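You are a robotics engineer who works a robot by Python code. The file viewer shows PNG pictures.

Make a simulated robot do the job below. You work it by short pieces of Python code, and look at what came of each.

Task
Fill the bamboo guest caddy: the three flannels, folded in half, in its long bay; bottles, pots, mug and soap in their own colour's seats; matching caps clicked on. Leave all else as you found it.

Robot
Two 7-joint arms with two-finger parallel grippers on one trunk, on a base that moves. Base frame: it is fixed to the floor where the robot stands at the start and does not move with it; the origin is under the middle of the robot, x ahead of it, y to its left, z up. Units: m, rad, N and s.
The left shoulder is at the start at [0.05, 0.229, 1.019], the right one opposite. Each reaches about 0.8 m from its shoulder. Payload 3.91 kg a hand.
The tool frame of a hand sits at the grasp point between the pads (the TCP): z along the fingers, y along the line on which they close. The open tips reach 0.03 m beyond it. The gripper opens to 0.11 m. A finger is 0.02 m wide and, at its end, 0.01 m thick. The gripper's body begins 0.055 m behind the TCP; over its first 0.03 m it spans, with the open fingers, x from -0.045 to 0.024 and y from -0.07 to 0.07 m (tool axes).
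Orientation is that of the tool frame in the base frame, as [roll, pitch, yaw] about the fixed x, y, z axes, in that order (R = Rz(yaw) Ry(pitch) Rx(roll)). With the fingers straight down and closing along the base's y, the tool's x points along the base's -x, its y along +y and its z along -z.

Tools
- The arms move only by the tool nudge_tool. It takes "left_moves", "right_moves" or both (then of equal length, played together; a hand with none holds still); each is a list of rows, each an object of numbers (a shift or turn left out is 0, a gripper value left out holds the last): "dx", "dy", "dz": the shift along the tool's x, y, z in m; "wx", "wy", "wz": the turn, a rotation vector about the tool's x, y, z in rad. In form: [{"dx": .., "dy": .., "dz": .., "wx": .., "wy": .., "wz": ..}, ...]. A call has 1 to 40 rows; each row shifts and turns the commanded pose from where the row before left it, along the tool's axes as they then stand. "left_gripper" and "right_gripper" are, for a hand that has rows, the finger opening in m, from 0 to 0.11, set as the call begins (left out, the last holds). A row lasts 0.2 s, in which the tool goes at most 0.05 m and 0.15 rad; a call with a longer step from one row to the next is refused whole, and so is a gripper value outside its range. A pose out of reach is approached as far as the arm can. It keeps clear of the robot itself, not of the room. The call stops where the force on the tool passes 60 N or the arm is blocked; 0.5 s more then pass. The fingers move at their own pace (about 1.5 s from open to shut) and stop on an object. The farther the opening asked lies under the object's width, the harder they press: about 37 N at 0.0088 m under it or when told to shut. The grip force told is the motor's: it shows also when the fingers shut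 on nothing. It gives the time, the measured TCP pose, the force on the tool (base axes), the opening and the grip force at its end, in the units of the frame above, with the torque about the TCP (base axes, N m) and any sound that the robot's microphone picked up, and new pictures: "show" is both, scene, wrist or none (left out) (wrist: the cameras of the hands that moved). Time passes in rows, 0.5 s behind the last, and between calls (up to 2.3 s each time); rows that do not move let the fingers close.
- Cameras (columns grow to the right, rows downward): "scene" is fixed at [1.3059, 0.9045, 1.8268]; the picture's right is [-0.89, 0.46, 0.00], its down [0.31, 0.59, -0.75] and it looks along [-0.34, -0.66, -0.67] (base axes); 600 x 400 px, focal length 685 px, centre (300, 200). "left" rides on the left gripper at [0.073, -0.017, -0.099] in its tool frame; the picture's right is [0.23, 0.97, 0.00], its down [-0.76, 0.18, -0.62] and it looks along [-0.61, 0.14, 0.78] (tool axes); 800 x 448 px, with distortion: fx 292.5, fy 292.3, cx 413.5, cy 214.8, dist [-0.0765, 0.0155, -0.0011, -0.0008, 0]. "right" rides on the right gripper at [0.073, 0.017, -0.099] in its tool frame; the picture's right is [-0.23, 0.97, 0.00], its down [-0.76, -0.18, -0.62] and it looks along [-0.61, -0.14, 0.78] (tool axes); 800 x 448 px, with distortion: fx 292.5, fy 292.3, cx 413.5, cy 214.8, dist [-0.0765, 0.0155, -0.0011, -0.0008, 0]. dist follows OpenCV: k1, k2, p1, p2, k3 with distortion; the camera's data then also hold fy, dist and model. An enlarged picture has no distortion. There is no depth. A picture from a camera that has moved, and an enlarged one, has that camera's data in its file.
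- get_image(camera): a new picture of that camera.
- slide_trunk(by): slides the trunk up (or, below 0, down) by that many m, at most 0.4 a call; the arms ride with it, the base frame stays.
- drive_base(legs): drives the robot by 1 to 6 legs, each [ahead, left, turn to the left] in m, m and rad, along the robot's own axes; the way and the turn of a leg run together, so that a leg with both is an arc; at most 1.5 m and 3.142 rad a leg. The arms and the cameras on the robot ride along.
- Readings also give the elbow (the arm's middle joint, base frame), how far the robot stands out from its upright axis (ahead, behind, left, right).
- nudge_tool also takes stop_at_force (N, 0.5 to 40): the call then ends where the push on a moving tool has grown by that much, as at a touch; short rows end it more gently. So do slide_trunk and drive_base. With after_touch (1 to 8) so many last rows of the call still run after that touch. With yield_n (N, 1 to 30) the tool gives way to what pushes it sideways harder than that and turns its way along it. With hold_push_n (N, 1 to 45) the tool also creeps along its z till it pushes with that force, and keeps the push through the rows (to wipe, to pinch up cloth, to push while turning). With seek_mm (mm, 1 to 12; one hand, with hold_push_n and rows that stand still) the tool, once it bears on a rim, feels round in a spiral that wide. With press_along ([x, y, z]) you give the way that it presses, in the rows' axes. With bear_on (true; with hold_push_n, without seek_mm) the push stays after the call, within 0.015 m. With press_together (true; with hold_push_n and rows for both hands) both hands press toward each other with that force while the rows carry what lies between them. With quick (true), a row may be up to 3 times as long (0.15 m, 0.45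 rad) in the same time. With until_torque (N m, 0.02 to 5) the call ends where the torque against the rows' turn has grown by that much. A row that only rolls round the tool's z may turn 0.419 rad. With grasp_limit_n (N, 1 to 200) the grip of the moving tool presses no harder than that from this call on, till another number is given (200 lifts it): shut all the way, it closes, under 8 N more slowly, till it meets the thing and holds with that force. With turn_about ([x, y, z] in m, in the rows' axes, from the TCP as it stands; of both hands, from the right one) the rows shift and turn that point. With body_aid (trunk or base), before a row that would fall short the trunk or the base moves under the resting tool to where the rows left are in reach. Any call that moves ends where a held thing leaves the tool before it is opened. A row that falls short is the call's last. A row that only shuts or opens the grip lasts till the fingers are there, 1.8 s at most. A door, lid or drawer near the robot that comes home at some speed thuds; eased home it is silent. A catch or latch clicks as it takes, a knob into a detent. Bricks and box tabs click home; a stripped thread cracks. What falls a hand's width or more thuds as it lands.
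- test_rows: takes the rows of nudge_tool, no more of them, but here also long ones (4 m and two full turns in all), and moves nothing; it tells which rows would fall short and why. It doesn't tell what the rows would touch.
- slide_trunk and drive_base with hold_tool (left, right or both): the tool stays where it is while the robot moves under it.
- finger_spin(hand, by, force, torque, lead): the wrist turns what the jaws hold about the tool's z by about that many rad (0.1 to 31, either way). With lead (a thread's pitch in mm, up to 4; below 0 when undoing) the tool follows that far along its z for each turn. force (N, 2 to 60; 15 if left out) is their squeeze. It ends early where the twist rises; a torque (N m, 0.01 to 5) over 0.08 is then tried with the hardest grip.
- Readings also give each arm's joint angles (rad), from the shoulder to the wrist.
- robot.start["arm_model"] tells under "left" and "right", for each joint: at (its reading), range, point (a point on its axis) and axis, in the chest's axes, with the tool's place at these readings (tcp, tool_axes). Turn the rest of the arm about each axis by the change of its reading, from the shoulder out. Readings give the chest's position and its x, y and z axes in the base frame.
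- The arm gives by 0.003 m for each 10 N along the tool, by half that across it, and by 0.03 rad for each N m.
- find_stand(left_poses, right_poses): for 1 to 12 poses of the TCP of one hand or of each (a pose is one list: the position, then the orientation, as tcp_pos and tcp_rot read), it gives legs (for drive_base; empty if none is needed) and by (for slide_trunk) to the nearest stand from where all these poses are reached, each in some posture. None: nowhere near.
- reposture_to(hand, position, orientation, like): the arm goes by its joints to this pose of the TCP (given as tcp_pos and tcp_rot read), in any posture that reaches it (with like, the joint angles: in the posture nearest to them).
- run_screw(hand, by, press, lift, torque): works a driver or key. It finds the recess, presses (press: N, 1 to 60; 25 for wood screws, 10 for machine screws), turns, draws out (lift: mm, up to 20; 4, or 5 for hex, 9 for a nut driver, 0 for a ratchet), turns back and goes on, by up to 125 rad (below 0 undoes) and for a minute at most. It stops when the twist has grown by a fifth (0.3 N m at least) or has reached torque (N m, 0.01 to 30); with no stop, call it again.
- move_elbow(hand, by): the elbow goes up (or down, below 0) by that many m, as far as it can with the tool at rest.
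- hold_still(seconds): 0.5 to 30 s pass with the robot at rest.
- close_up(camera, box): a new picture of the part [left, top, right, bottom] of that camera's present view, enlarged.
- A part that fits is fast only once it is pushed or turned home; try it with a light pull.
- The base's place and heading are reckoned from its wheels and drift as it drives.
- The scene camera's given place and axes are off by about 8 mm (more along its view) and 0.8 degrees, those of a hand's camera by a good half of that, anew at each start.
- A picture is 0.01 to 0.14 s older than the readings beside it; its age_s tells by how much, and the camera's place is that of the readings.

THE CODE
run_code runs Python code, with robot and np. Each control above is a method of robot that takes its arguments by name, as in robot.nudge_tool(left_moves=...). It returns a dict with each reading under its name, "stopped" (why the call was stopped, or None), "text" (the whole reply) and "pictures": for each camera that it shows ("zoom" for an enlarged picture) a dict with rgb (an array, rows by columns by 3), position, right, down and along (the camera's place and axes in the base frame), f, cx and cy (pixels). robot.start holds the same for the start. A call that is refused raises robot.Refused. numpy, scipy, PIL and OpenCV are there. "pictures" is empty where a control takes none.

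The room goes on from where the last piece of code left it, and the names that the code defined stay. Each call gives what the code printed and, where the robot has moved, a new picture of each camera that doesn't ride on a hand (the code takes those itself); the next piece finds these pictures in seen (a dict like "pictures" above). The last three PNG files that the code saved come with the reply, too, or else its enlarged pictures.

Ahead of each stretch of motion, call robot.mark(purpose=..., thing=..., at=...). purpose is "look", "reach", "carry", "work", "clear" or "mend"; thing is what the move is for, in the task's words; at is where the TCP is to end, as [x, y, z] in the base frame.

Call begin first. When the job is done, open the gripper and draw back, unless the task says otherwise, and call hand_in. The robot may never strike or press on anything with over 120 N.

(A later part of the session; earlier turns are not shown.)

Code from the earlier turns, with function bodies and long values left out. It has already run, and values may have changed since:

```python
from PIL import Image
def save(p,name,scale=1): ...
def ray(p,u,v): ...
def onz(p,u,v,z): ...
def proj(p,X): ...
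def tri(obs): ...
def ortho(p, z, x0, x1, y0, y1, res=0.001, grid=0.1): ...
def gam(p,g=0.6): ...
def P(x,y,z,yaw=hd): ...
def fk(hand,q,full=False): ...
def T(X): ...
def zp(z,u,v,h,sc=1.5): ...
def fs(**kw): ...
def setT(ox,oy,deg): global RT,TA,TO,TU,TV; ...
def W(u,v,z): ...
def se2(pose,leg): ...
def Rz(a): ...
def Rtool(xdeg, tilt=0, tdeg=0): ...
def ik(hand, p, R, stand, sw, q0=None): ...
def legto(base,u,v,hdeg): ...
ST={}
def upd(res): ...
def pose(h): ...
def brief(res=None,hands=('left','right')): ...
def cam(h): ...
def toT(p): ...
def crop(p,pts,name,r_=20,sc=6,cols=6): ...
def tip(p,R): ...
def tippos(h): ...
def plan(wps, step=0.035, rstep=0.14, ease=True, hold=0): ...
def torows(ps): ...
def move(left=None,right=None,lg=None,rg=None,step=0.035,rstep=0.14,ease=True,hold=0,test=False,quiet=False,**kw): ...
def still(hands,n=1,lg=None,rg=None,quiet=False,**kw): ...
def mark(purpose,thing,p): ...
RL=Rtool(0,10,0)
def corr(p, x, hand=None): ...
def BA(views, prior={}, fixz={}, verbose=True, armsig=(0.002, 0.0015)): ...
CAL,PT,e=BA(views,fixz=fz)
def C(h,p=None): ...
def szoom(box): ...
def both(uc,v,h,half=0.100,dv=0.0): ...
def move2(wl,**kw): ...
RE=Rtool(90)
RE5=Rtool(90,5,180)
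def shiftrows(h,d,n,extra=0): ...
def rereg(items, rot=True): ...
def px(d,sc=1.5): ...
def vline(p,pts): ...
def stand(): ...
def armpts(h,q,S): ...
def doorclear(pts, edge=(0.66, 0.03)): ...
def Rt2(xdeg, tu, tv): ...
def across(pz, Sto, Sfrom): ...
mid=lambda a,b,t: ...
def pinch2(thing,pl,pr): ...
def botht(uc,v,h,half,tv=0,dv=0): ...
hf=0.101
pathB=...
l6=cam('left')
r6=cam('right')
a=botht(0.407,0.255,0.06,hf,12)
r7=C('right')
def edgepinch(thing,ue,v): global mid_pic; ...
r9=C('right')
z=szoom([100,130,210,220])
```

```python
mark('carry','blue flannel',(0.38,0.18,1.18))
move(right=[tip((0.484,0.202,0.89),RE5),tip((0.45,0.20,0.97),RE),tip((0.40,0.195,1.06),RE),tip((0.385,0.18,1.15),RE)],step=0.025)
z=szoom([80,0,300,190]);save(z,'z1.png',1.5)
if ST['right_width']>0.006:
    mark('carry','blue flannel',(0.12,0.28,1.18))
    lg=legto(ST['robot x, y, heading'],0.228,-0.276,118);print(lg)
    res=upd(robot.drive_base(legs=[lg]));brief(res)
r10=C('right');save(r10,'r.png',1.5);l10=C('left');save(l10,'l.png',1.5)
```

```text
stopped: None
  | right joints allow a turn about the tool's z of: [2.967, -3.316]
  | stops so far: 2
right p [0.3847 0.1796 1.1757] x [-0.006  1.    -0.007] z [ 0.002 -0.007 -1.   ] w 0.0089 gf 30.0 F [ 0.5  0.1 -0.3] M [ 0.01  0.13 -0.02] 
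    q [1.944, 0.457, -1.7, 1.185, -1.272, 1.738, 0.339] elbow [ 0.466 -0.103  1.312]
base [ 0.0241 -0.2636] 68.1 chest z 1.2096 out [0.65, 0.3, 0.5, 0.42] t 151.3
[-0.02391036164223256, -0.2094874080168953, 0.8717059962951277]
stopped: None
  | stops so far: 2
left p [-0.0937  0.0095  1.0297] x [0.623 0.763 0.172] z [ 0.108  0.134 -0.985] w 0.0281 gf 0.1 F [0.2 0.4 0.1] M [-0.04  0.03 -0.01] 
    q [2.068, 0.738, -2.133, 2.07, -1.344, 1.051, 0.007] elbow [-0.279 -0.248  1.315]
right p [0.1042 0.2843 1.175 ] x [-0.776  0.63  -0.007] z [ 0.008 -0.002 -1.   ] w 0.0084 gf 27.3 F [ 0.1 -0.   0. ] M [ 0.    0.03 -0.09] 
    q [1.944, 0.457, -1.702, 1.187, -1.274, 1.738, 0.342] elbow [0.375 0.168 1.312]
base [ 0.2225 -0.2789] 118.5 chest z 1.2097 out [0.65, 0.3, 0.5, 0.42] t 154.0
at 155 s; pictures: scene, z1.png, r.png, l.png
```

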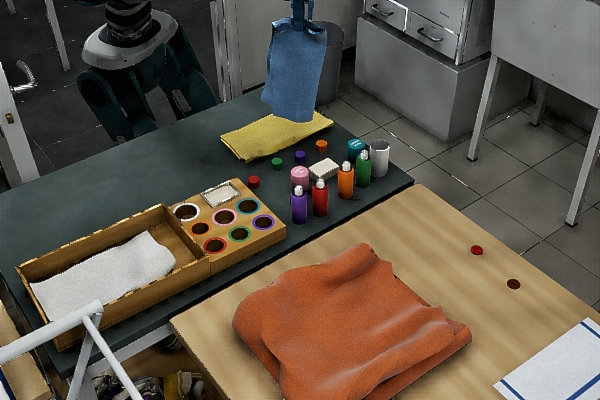

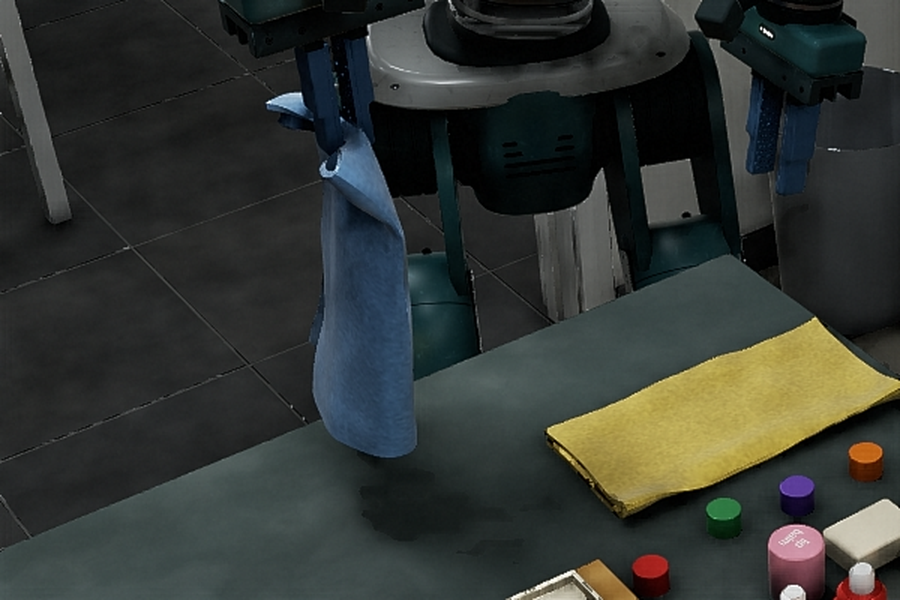

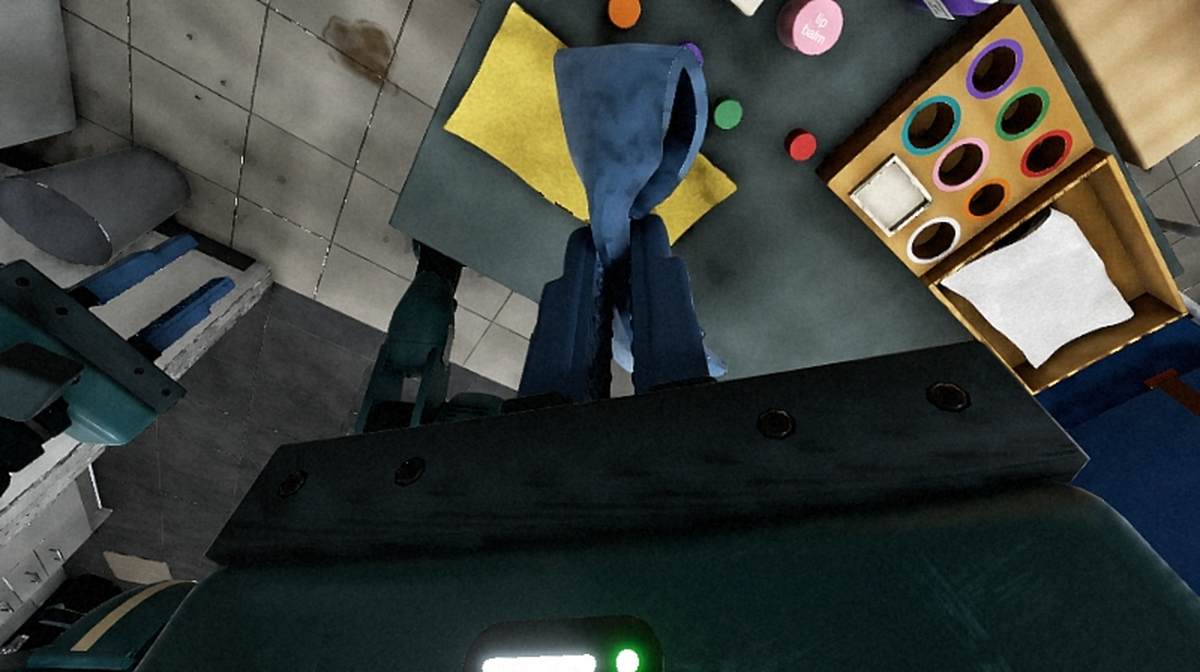

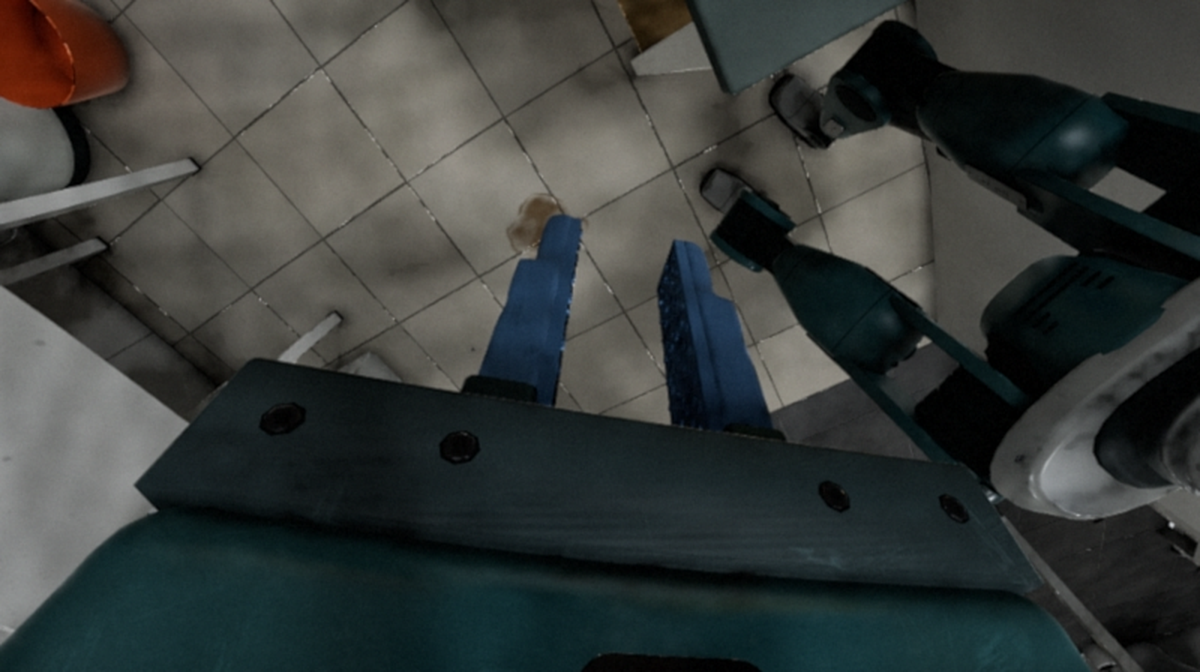

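```python
PT.update(blkFL=np.array([0.322,0.5152,0.883]),blkNL=np.array([0.322,0.3306,0.883]),bayFL=np.array([0.4933,0.5136,0.904]),bayNR=np.array([0.7926,0.3304,0.905]))
ob=px(dict(co=(624,11),cg=(728,115),cr=(802,147),pink=(818,26),blkFL=(1019,5),blkNL=(826,183),bayFL=(1111,156),bayNR=(1034,394)))
crop(r10,ob,'c1.png',12,6,8)
rereg([(r10,ob)])
mark('carry','blue flannel',(0.535,0.417,1.145))
move(right=[tip((0.30,0.34,1.15),Rtool(110)),tip((0.43,0.41,1.15),Rt2(92,-3,0)),tip((0.525,0.417,1.14),Rt2(90,-8,0)),tip((0.53,0.417,1.115),Rt2(90,-10,0))],step=[0.03,0.03,0.02,0.012])
print('door',doorclear(armpts('right',ST['right_joint angles'],stand()),(0.657,0.012)))
r12=C('right');save(r12,'r.png',1.2)
z=szoom([60,100,300,330]);save(z,'z1.png',1.8)
```

```text
shift [-0.0153  0.0047  0.0124] res [ 1.9 -0.1  1.4 -0.2  2.2  0.5  1.3  1.2 -3.7 -1.8 -1.3 -0.  -1.1 -2.5
 -1.3  0.9  0.6]
stopped: None
  | right joints allow a turn about the tool's z of: [2.793, -3.142]
  | stops so far: 2
right p [0.5363 0.4162 1.1445] x [0.004 1.    0.003] z [-0.17   0.004 -0.985] w 0.0078 gf 25.6 F [-0.2  0.1 -0.8] M [-0.01 -0.07  0.06] 
    q [1.957, 1.117, -1.758, 0.759, -1.4, 1.775, 0.155] elbow [0.583 0.123 1.263]
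base [ 0.232  -0.2828] 117.8 chest z 1.209 out [0.54, 0.3, 0.5, 0.69] t 158.9
door 0.12274161620894526
at 159 s; pictures: scene, c1.png, r.png, z1.png
```

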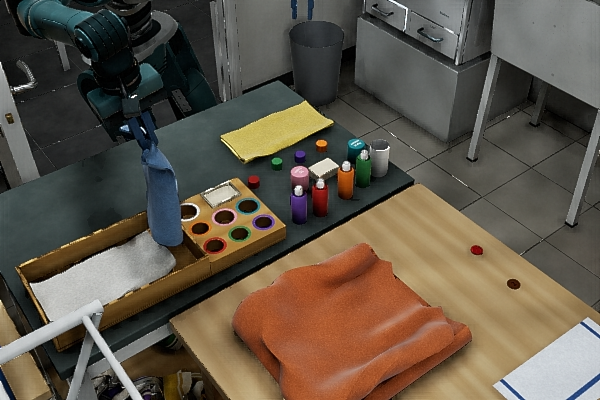

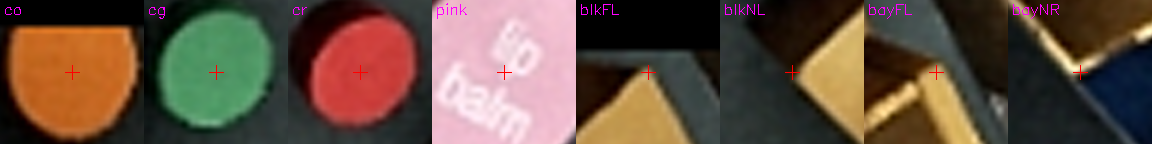

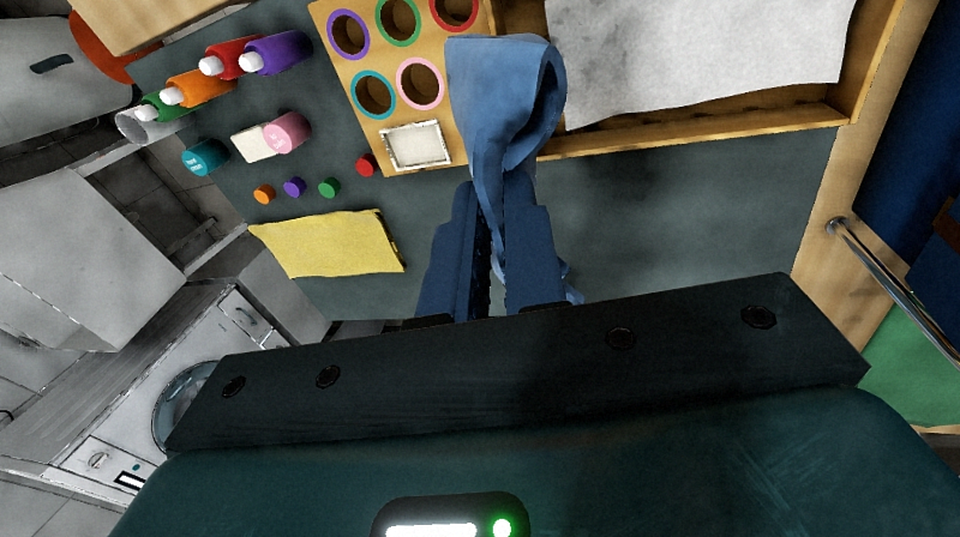

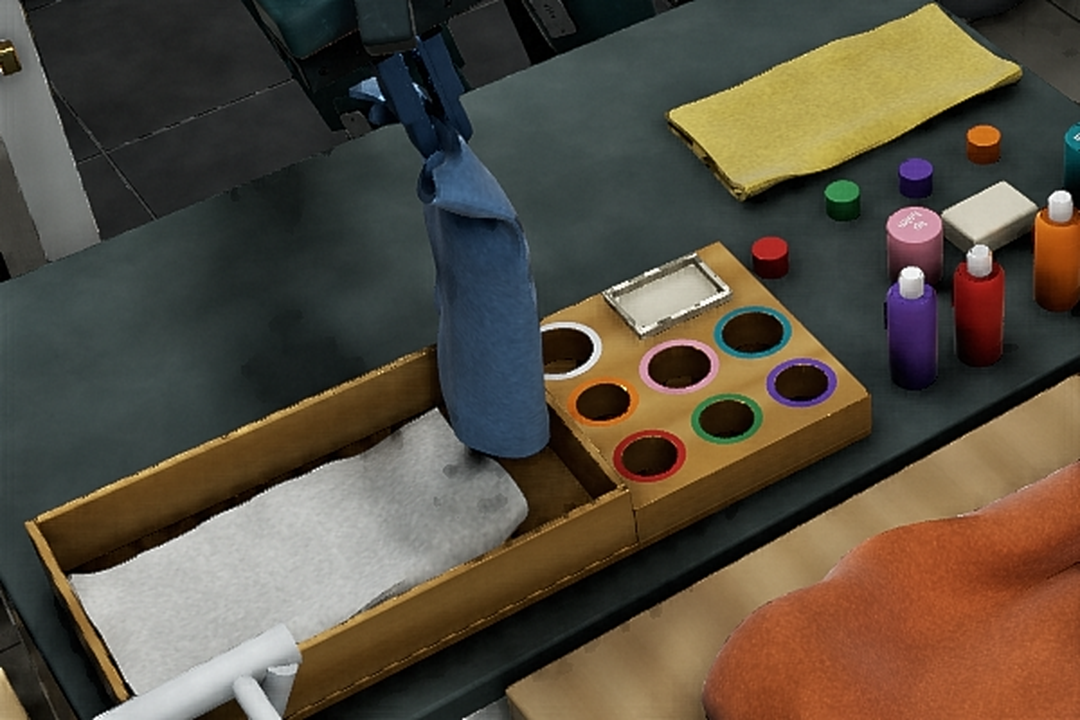

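```python
mark('carry','blue flannel',(0.722,0.412,0.913))
move(right=[tip((0.540,0.418,1.074),Rt2(90,-10,0)),tip((0.582,0.418,1.032),Rt2(90,-8,0)),tip((0.635,0.418,0.982),Rt2(90,0,2))],step=0.015)
print('door',doorclear(armpts('right',ST['right_joint angles'],stand()),(0.657,0.012)))
r12=C('right');save(r12,'r.png',1.2)
z=szoom([10,140,250,340]);save(z,'z1.png',1.8)
```

```text
stopped: None
  | right joints allow a turn about the tool's z of: [2.967, -2.967]
  | stops so far: 2
right p [0.6348 0.4166 1.0121] x [-0.005  1.     0.031] z [-0.009  0.031 -0.999] w 0.0078 gf 25.3 F [-0.1  0.  -0.2] M [0.   0.08 0.02] 
    q [1.703, 1.22, -1.864, 0.703, -1.403, 1.466, -0.047] elbow [0.604 0.112 1.221]
base [ 0.232  -0.2828] 117.8 chest z 1.2106 out [0.5, 0.3, 0.5, 0.76] t 162.3
door 0.10299341750670928
at 163 s; pictures: scene, r.png, z1.png
```

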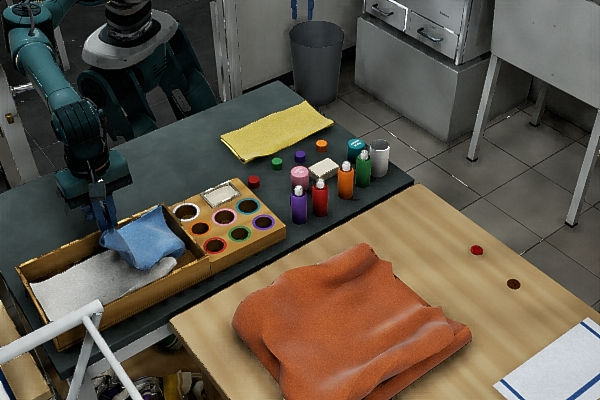

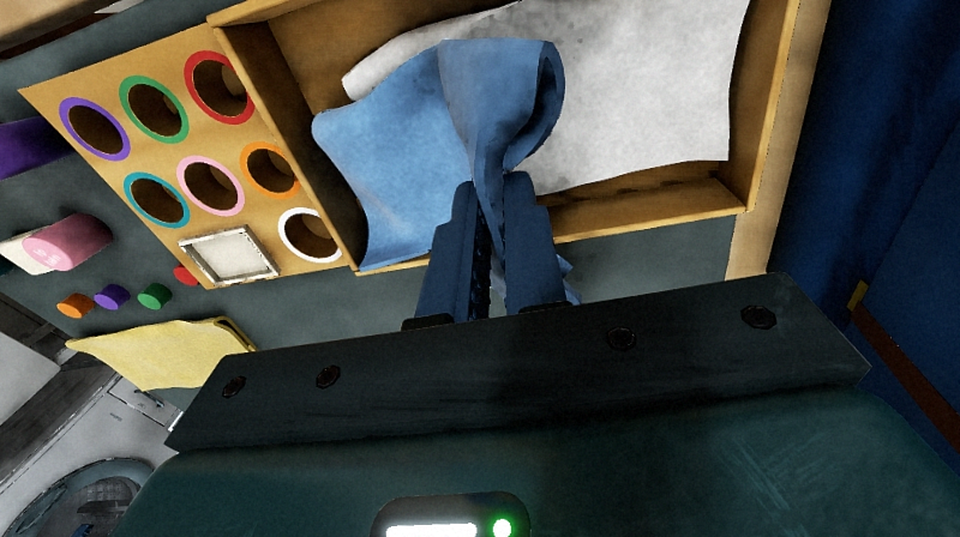

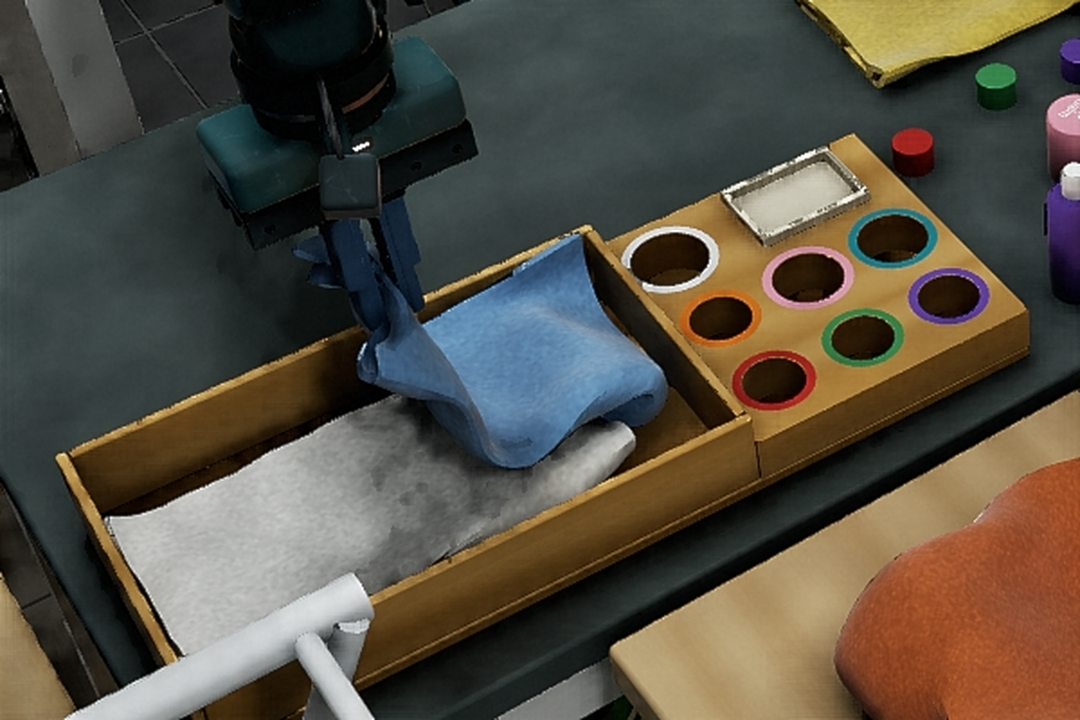

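```python
mark('mend','blue flannel',(0.545,0.435,1.135))
move(right=[tip((0.585,0.425,1.04),Rt2(90,-6,4)),tip((0.548,0.435,1.085),Rt2(90,-8,6)),tip((0.54,0.44,1.105),Rt2(90,-8,6))],step=0.018)
r12=C('right');save(r12,'r.png',1.2)
z=szoom([60,120,280,320]);save(z,'z1.png',1.8)
```

```text
stopped: None
  | right joints allow a turn about the tool's z of: [2.793, -3.142]
  | stops so far: 2
right p [0.5436 0.4372 1.1343] x [0.001 0.994 0.105] z [-0.134  0.104 -0.985] w 0.0078 gf 26.0 F [ 0.2  0.2 -0.9] M [-0.03 -0.05  0.02] 
    q [1.923, 1.122, -1.747, 0.763, -1.447, 1.658, 0.126] elbow [0.582 0.123 1.26 ]
base [ 0.232  -0.2828] 117.8 chest z 1.2105 out [0.55, 0.3, 0.5, 0.7] t 165.0
at 165 s; pictures: scene, r.png, z1.png
```

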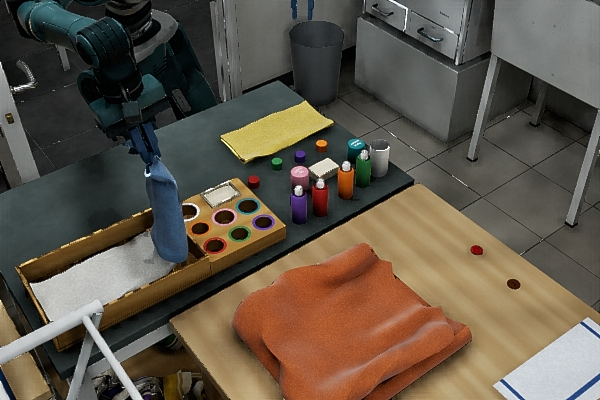

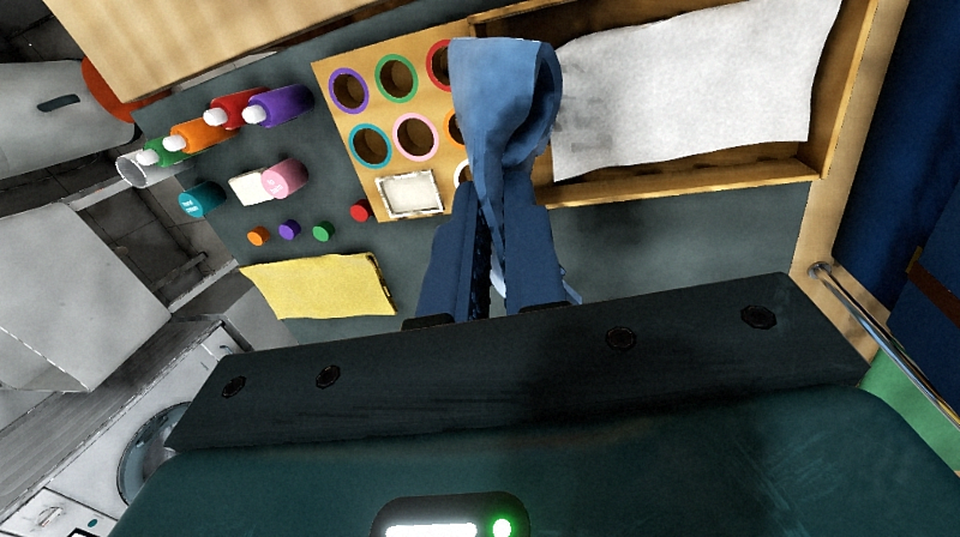

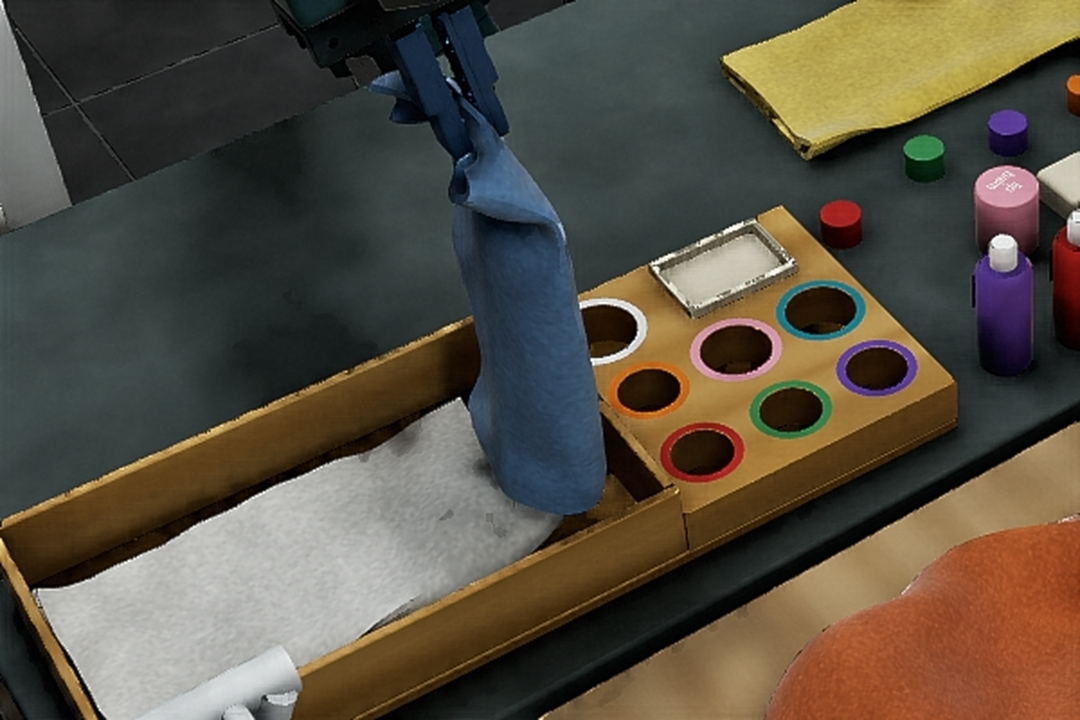

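```python
mark('carry','blue flannel',(0.722,0.415,0.913))
move(right=[tip((0.55,0.438,1.075),Rt2(90,-8,6)),tip((0.592,0.434,1.032),Rt2(90,-6,6)),tip((0.642,0.428,0.982),Rt2(90,2,6))],step=0.015)
r12=C('right');save(r12,'r.png',1.2)
z=szoom([10,140,250,340]);save(z,'z1.png',1.8)
```

```text
stopped: None
  | right joints allow a turn about the tool's z of: [2.967, -2.967]
  | stops so far: 2
right p [0.6401 0.4245 1.0108] x [0.002 0.994 0.105] z [ 0.035  0.105 -0.994] w 0.0078 gf 25.8 F [0.3 0.5 0. ] M [-0.05  0.12  0.02] 
    q [1.676, 1.258, -1.799, 0.777, -1.491, 1.398, 0.005] elbow [0.613 0.105 1.218]
base [ 0.232  -0.2828] 117.8 chest z 1.2105 out [0.5, 0.3, 0.5, 0.76] t 168.2
at 168 s; pictures: scene, r.png, z1.png
```

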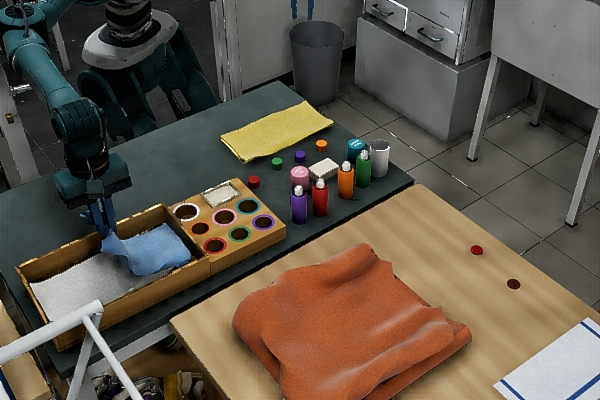

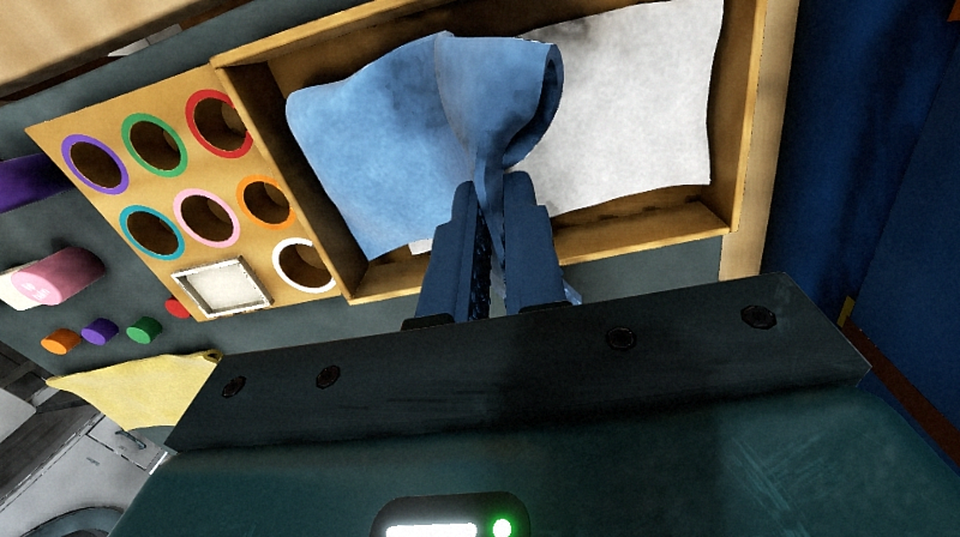

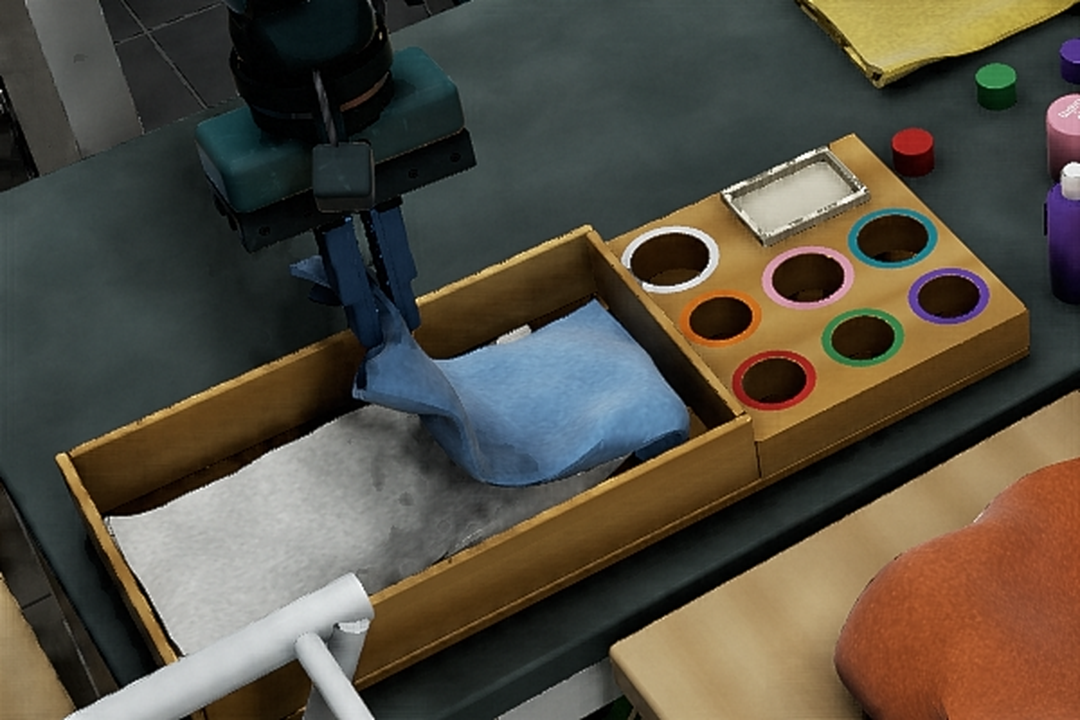

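```python
move(right=[tip((0.695,0.423,0.93),Rt2(90,10,8)),tip((0.724,0.421,0.897),Rt2(90,15,9)),tip((0.733,0.421,0.884),Rt2(90,16,9))],step=0.015)
r12=C('right');save(r12,'r.png',1.2)
z=szoom([10,170,250,370]);save(z,'z1.png',1.8)
Image.fromarray(ortho(z,0.875,0.45,0.85,0.28,0.55,0.0005,0.05)).save('o.png')
```

```text
stopped: None
  | right joints allow a turn about the tool's z of: [2.967, -2.967]
  | stops so far: 2
right p [0.7251 0.4174 0.9134] x [-0.005  0.988  0.156] z [ 0.276  0.152 -0.949] w 0.0076 gf 25.0 F [-0.2  0.5  2.4] M [-0.12  0.2   0.  ] 
    q [1.438, 1.22, -1.976, 0.623, -1.442, 1.047, -0.031] elbow [0.605 0.11  1.185]
base [ 0.232  -0.2829] 117.8 chest z 1.2094 out [0.46, 0.3, 0.5, 0.8] t 170.6
at 171 s; pictures: scene, r.png, z1.png, o.png
```

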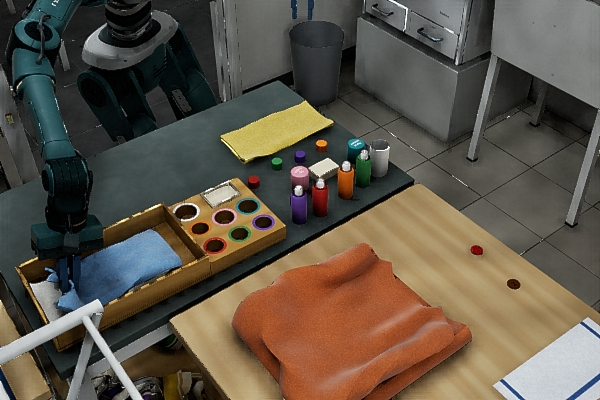

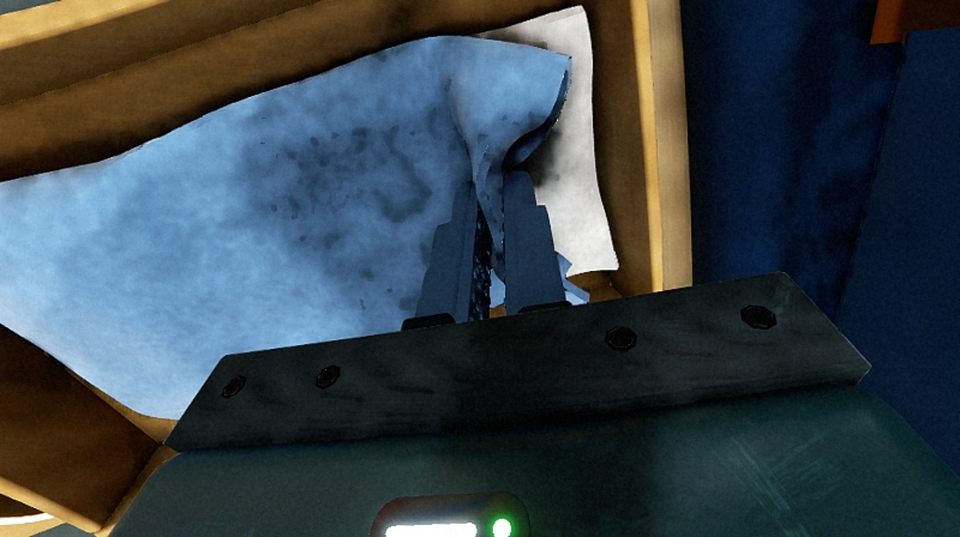

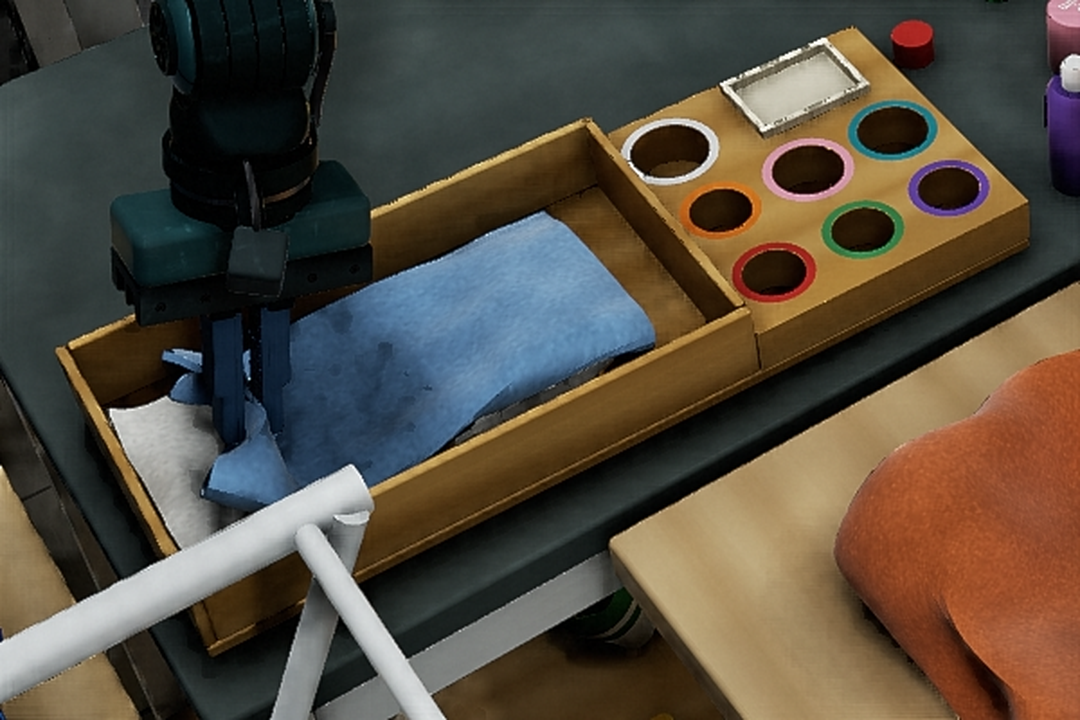

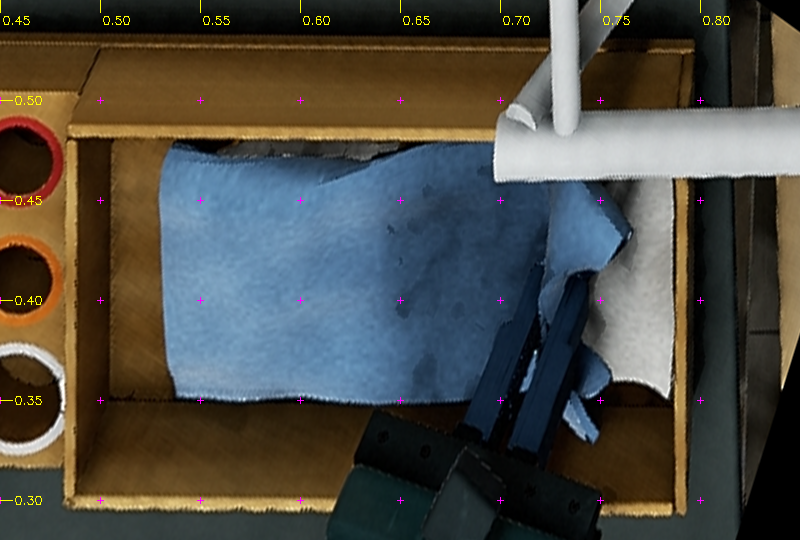

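```python
mark('clear','blue flannel',(0.66,0.415,1.03))
Rr=Rt2(90,16,9)
move(right=[tip((0.735,0.421,0.889),Rr),tip((0.739,0.421,0.894),Rr)],rg=0.036,step=0.002,ease=False,quiet=True)
move(right=[tip((0.740,0.421,0.93),Rr),tip((0.66,0.425,1.0),Rt2(90,5,5))],step=0.025)
r12=C('right');save(r12,'r.png',1.2)
z=szoom([10,170,250,370]);save(z,'z1.png',1.8)
Image.fromarray(np.hstack([ortho(z,0.876,0.47,0.82,0.3,0.53,0.0006,0.05),ortho(r12,0.874,0.47,0.82,0.3,0.53,0.0006,0.05)])).save('o.png')
```

```text
stopped: None
  | right joints allow a turn about the tool's z of: [2.967, -2.967]
  | stops so far: 2
right p [0.6576 0.4228 1.0303] x [0.008 0.996 0.089] z [ 0.081  0.088 -0.993] w 0.0356 gf 0.1 F [0.2 0.7 0.4] M [-0.09  0.02 -0.01] 
    q [1.759, 1.244, -1.864, 0.726, -1.522, 1.449, -0.024] elbow [0.61  0.107 1.226]
base [ 0.232  -0.2828] 117.8 chest z 1.2093 out [0.5, 0.3, 0.5, 0.77] t 174.3
at 174 s; pictures: scene, r.png, z1.png, o.png
```

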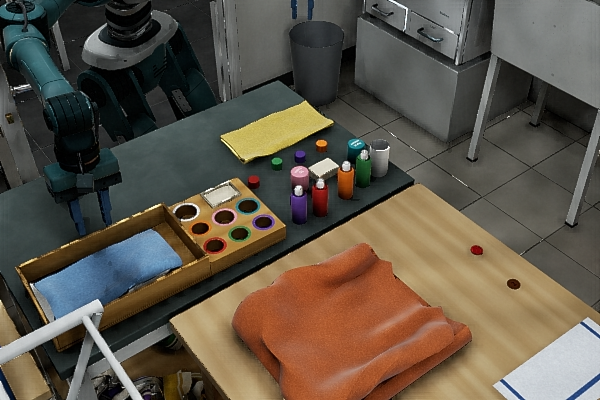

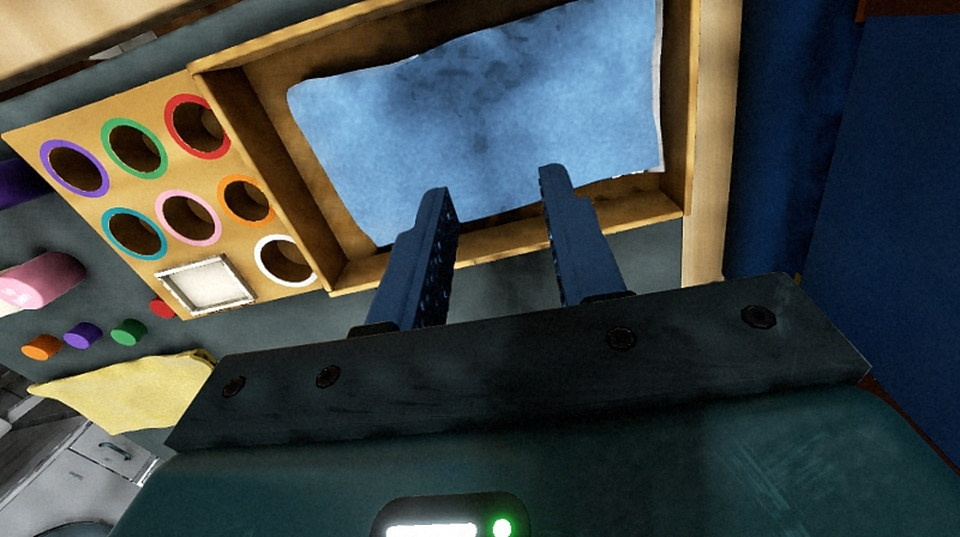

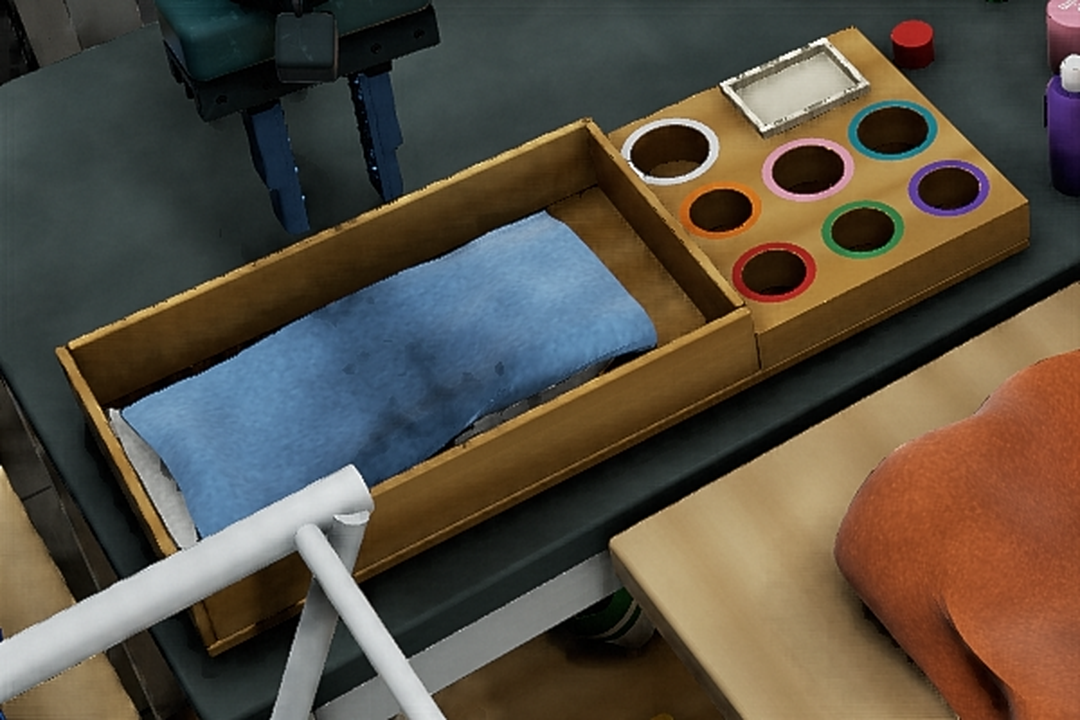

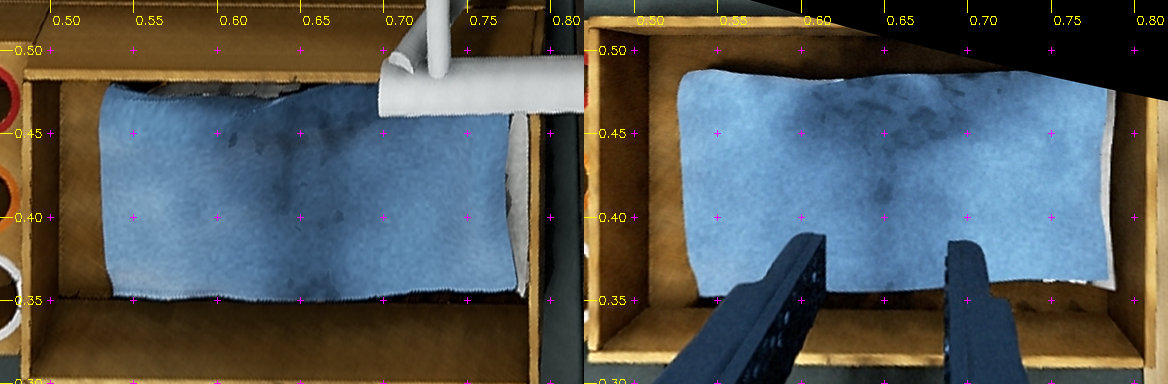

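```python
mark('reach','yellow flannel',(0.249,0.215,0.93))
move(right=[tip((0.42,0.41,0.98),Rtool(90)),tip((0.29,0.29,0.945),Rtool(90)),tip((0.247,0.215,0.90),RE5)],rg=0.05)
print('door',doorclear(armpts('right',ST['right_joint angles'],stand()),(0.657,0.012)))
r7=C('right');save(r7,'r.png',1.2)
z=szoom([200,80,380,200]);save(z,'z1.png',1.5)
Image.fromarray(np.hstack([ortho(z,0.862,0.0,0.33,0.1,0.32,0.0006,0.05),ortho(r7,0.856,0.16,0.34,0.1,0.32,0.0006,0.02)])).save('o.png')
```

```text
stopped: None
  | right joints allow a turn about the tool's z of: [1.571, -4.363]
  | stops so far: 2
right p [0.2505 0.2133 0.9288] x [-0.004  1.    -0.003] z [-0.087 -0.003 -0.996] w 0.0497 gf 0.1 F [ 0.2  0.5 -0.2] M [-0.07  0.03  0.  ] 
    q [1.621, 0.997, -1.932, 1.913, -1.635, 1.176, 1.401] elbow [0.545 0.15  1.211]
base [ 0.232  -0.2828] 117.8 chest z 1.2089 out [0.5, 0.3, 0.5, 0.55] t 177.9
door 0.1579756061810853
at 178 s; pictures: scene, r.png, z1.png, o.png
```

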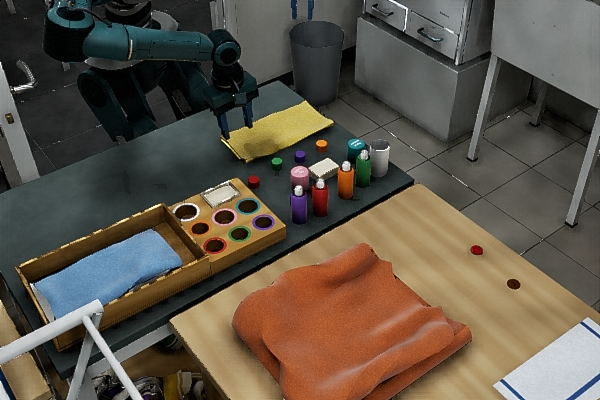

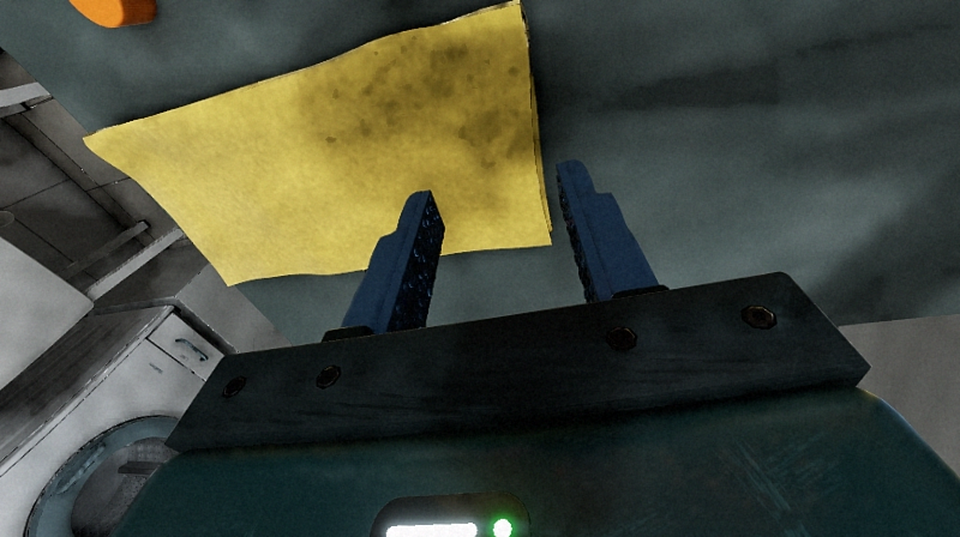

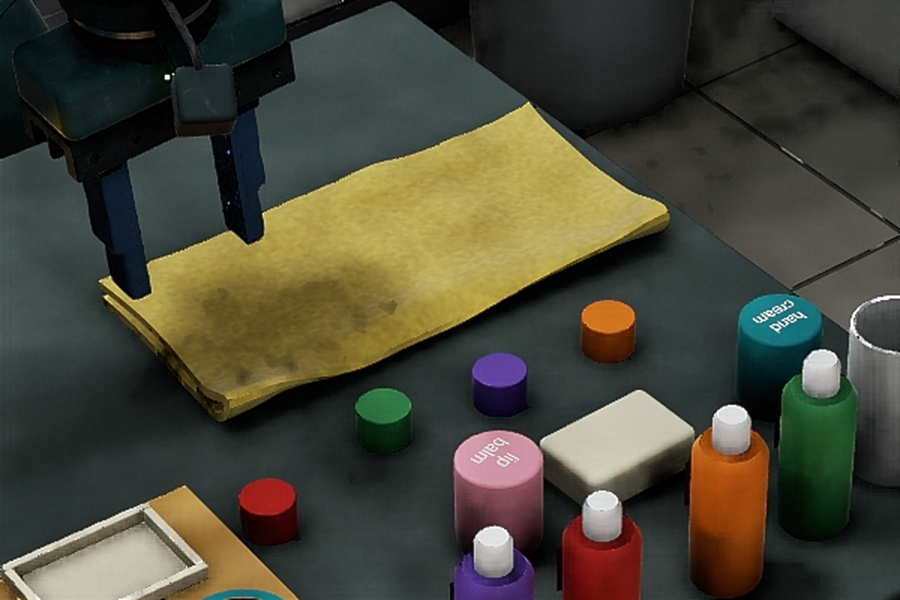

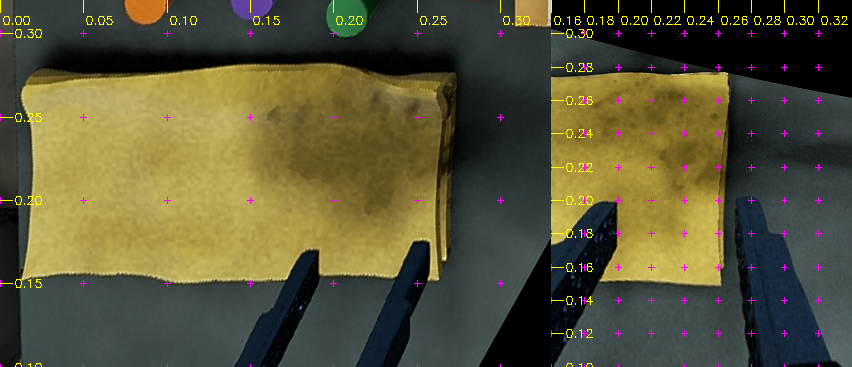

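```python
edgepinch('yellow flannel',0.2655,0.213)
r9=C('right');save(mid_pic,'l.png',1.2);save(r9,'r.png',1.2)
z=szoom([200,95,310,185]);save(z,'z1.png',1.5)
```

```text
[0.246  0.2136 0.852 ] [1.2, 0.3, 3.3]
stopped: None
  | right joints allow a turn about the tool's z of: [1.571, -4.363]
  | stops so far: 2
right p [0.2319 0.2146 0.8837] x [0.003 1.    0.003] z [-0.085  0.003 -0.996] w 0.0097 gf 37.1 F [2.2 1.5 5.4] M [-0.02  0.03  0.02] 
    q [1.515, 0.904, -1.943, 1.826, -1.709, 1.094, 1.443] elbow [0.519 0.16  1.19 ]
base [ 0.232  -0.2828] 117.8 chest z 1.2089 out [0.51, 0.3, 0.5, 0.53] t 181.8
[0.2294 0.2147 0.8538]
at 182 s; pictures: scene, l.png, r.png, z1.png
```

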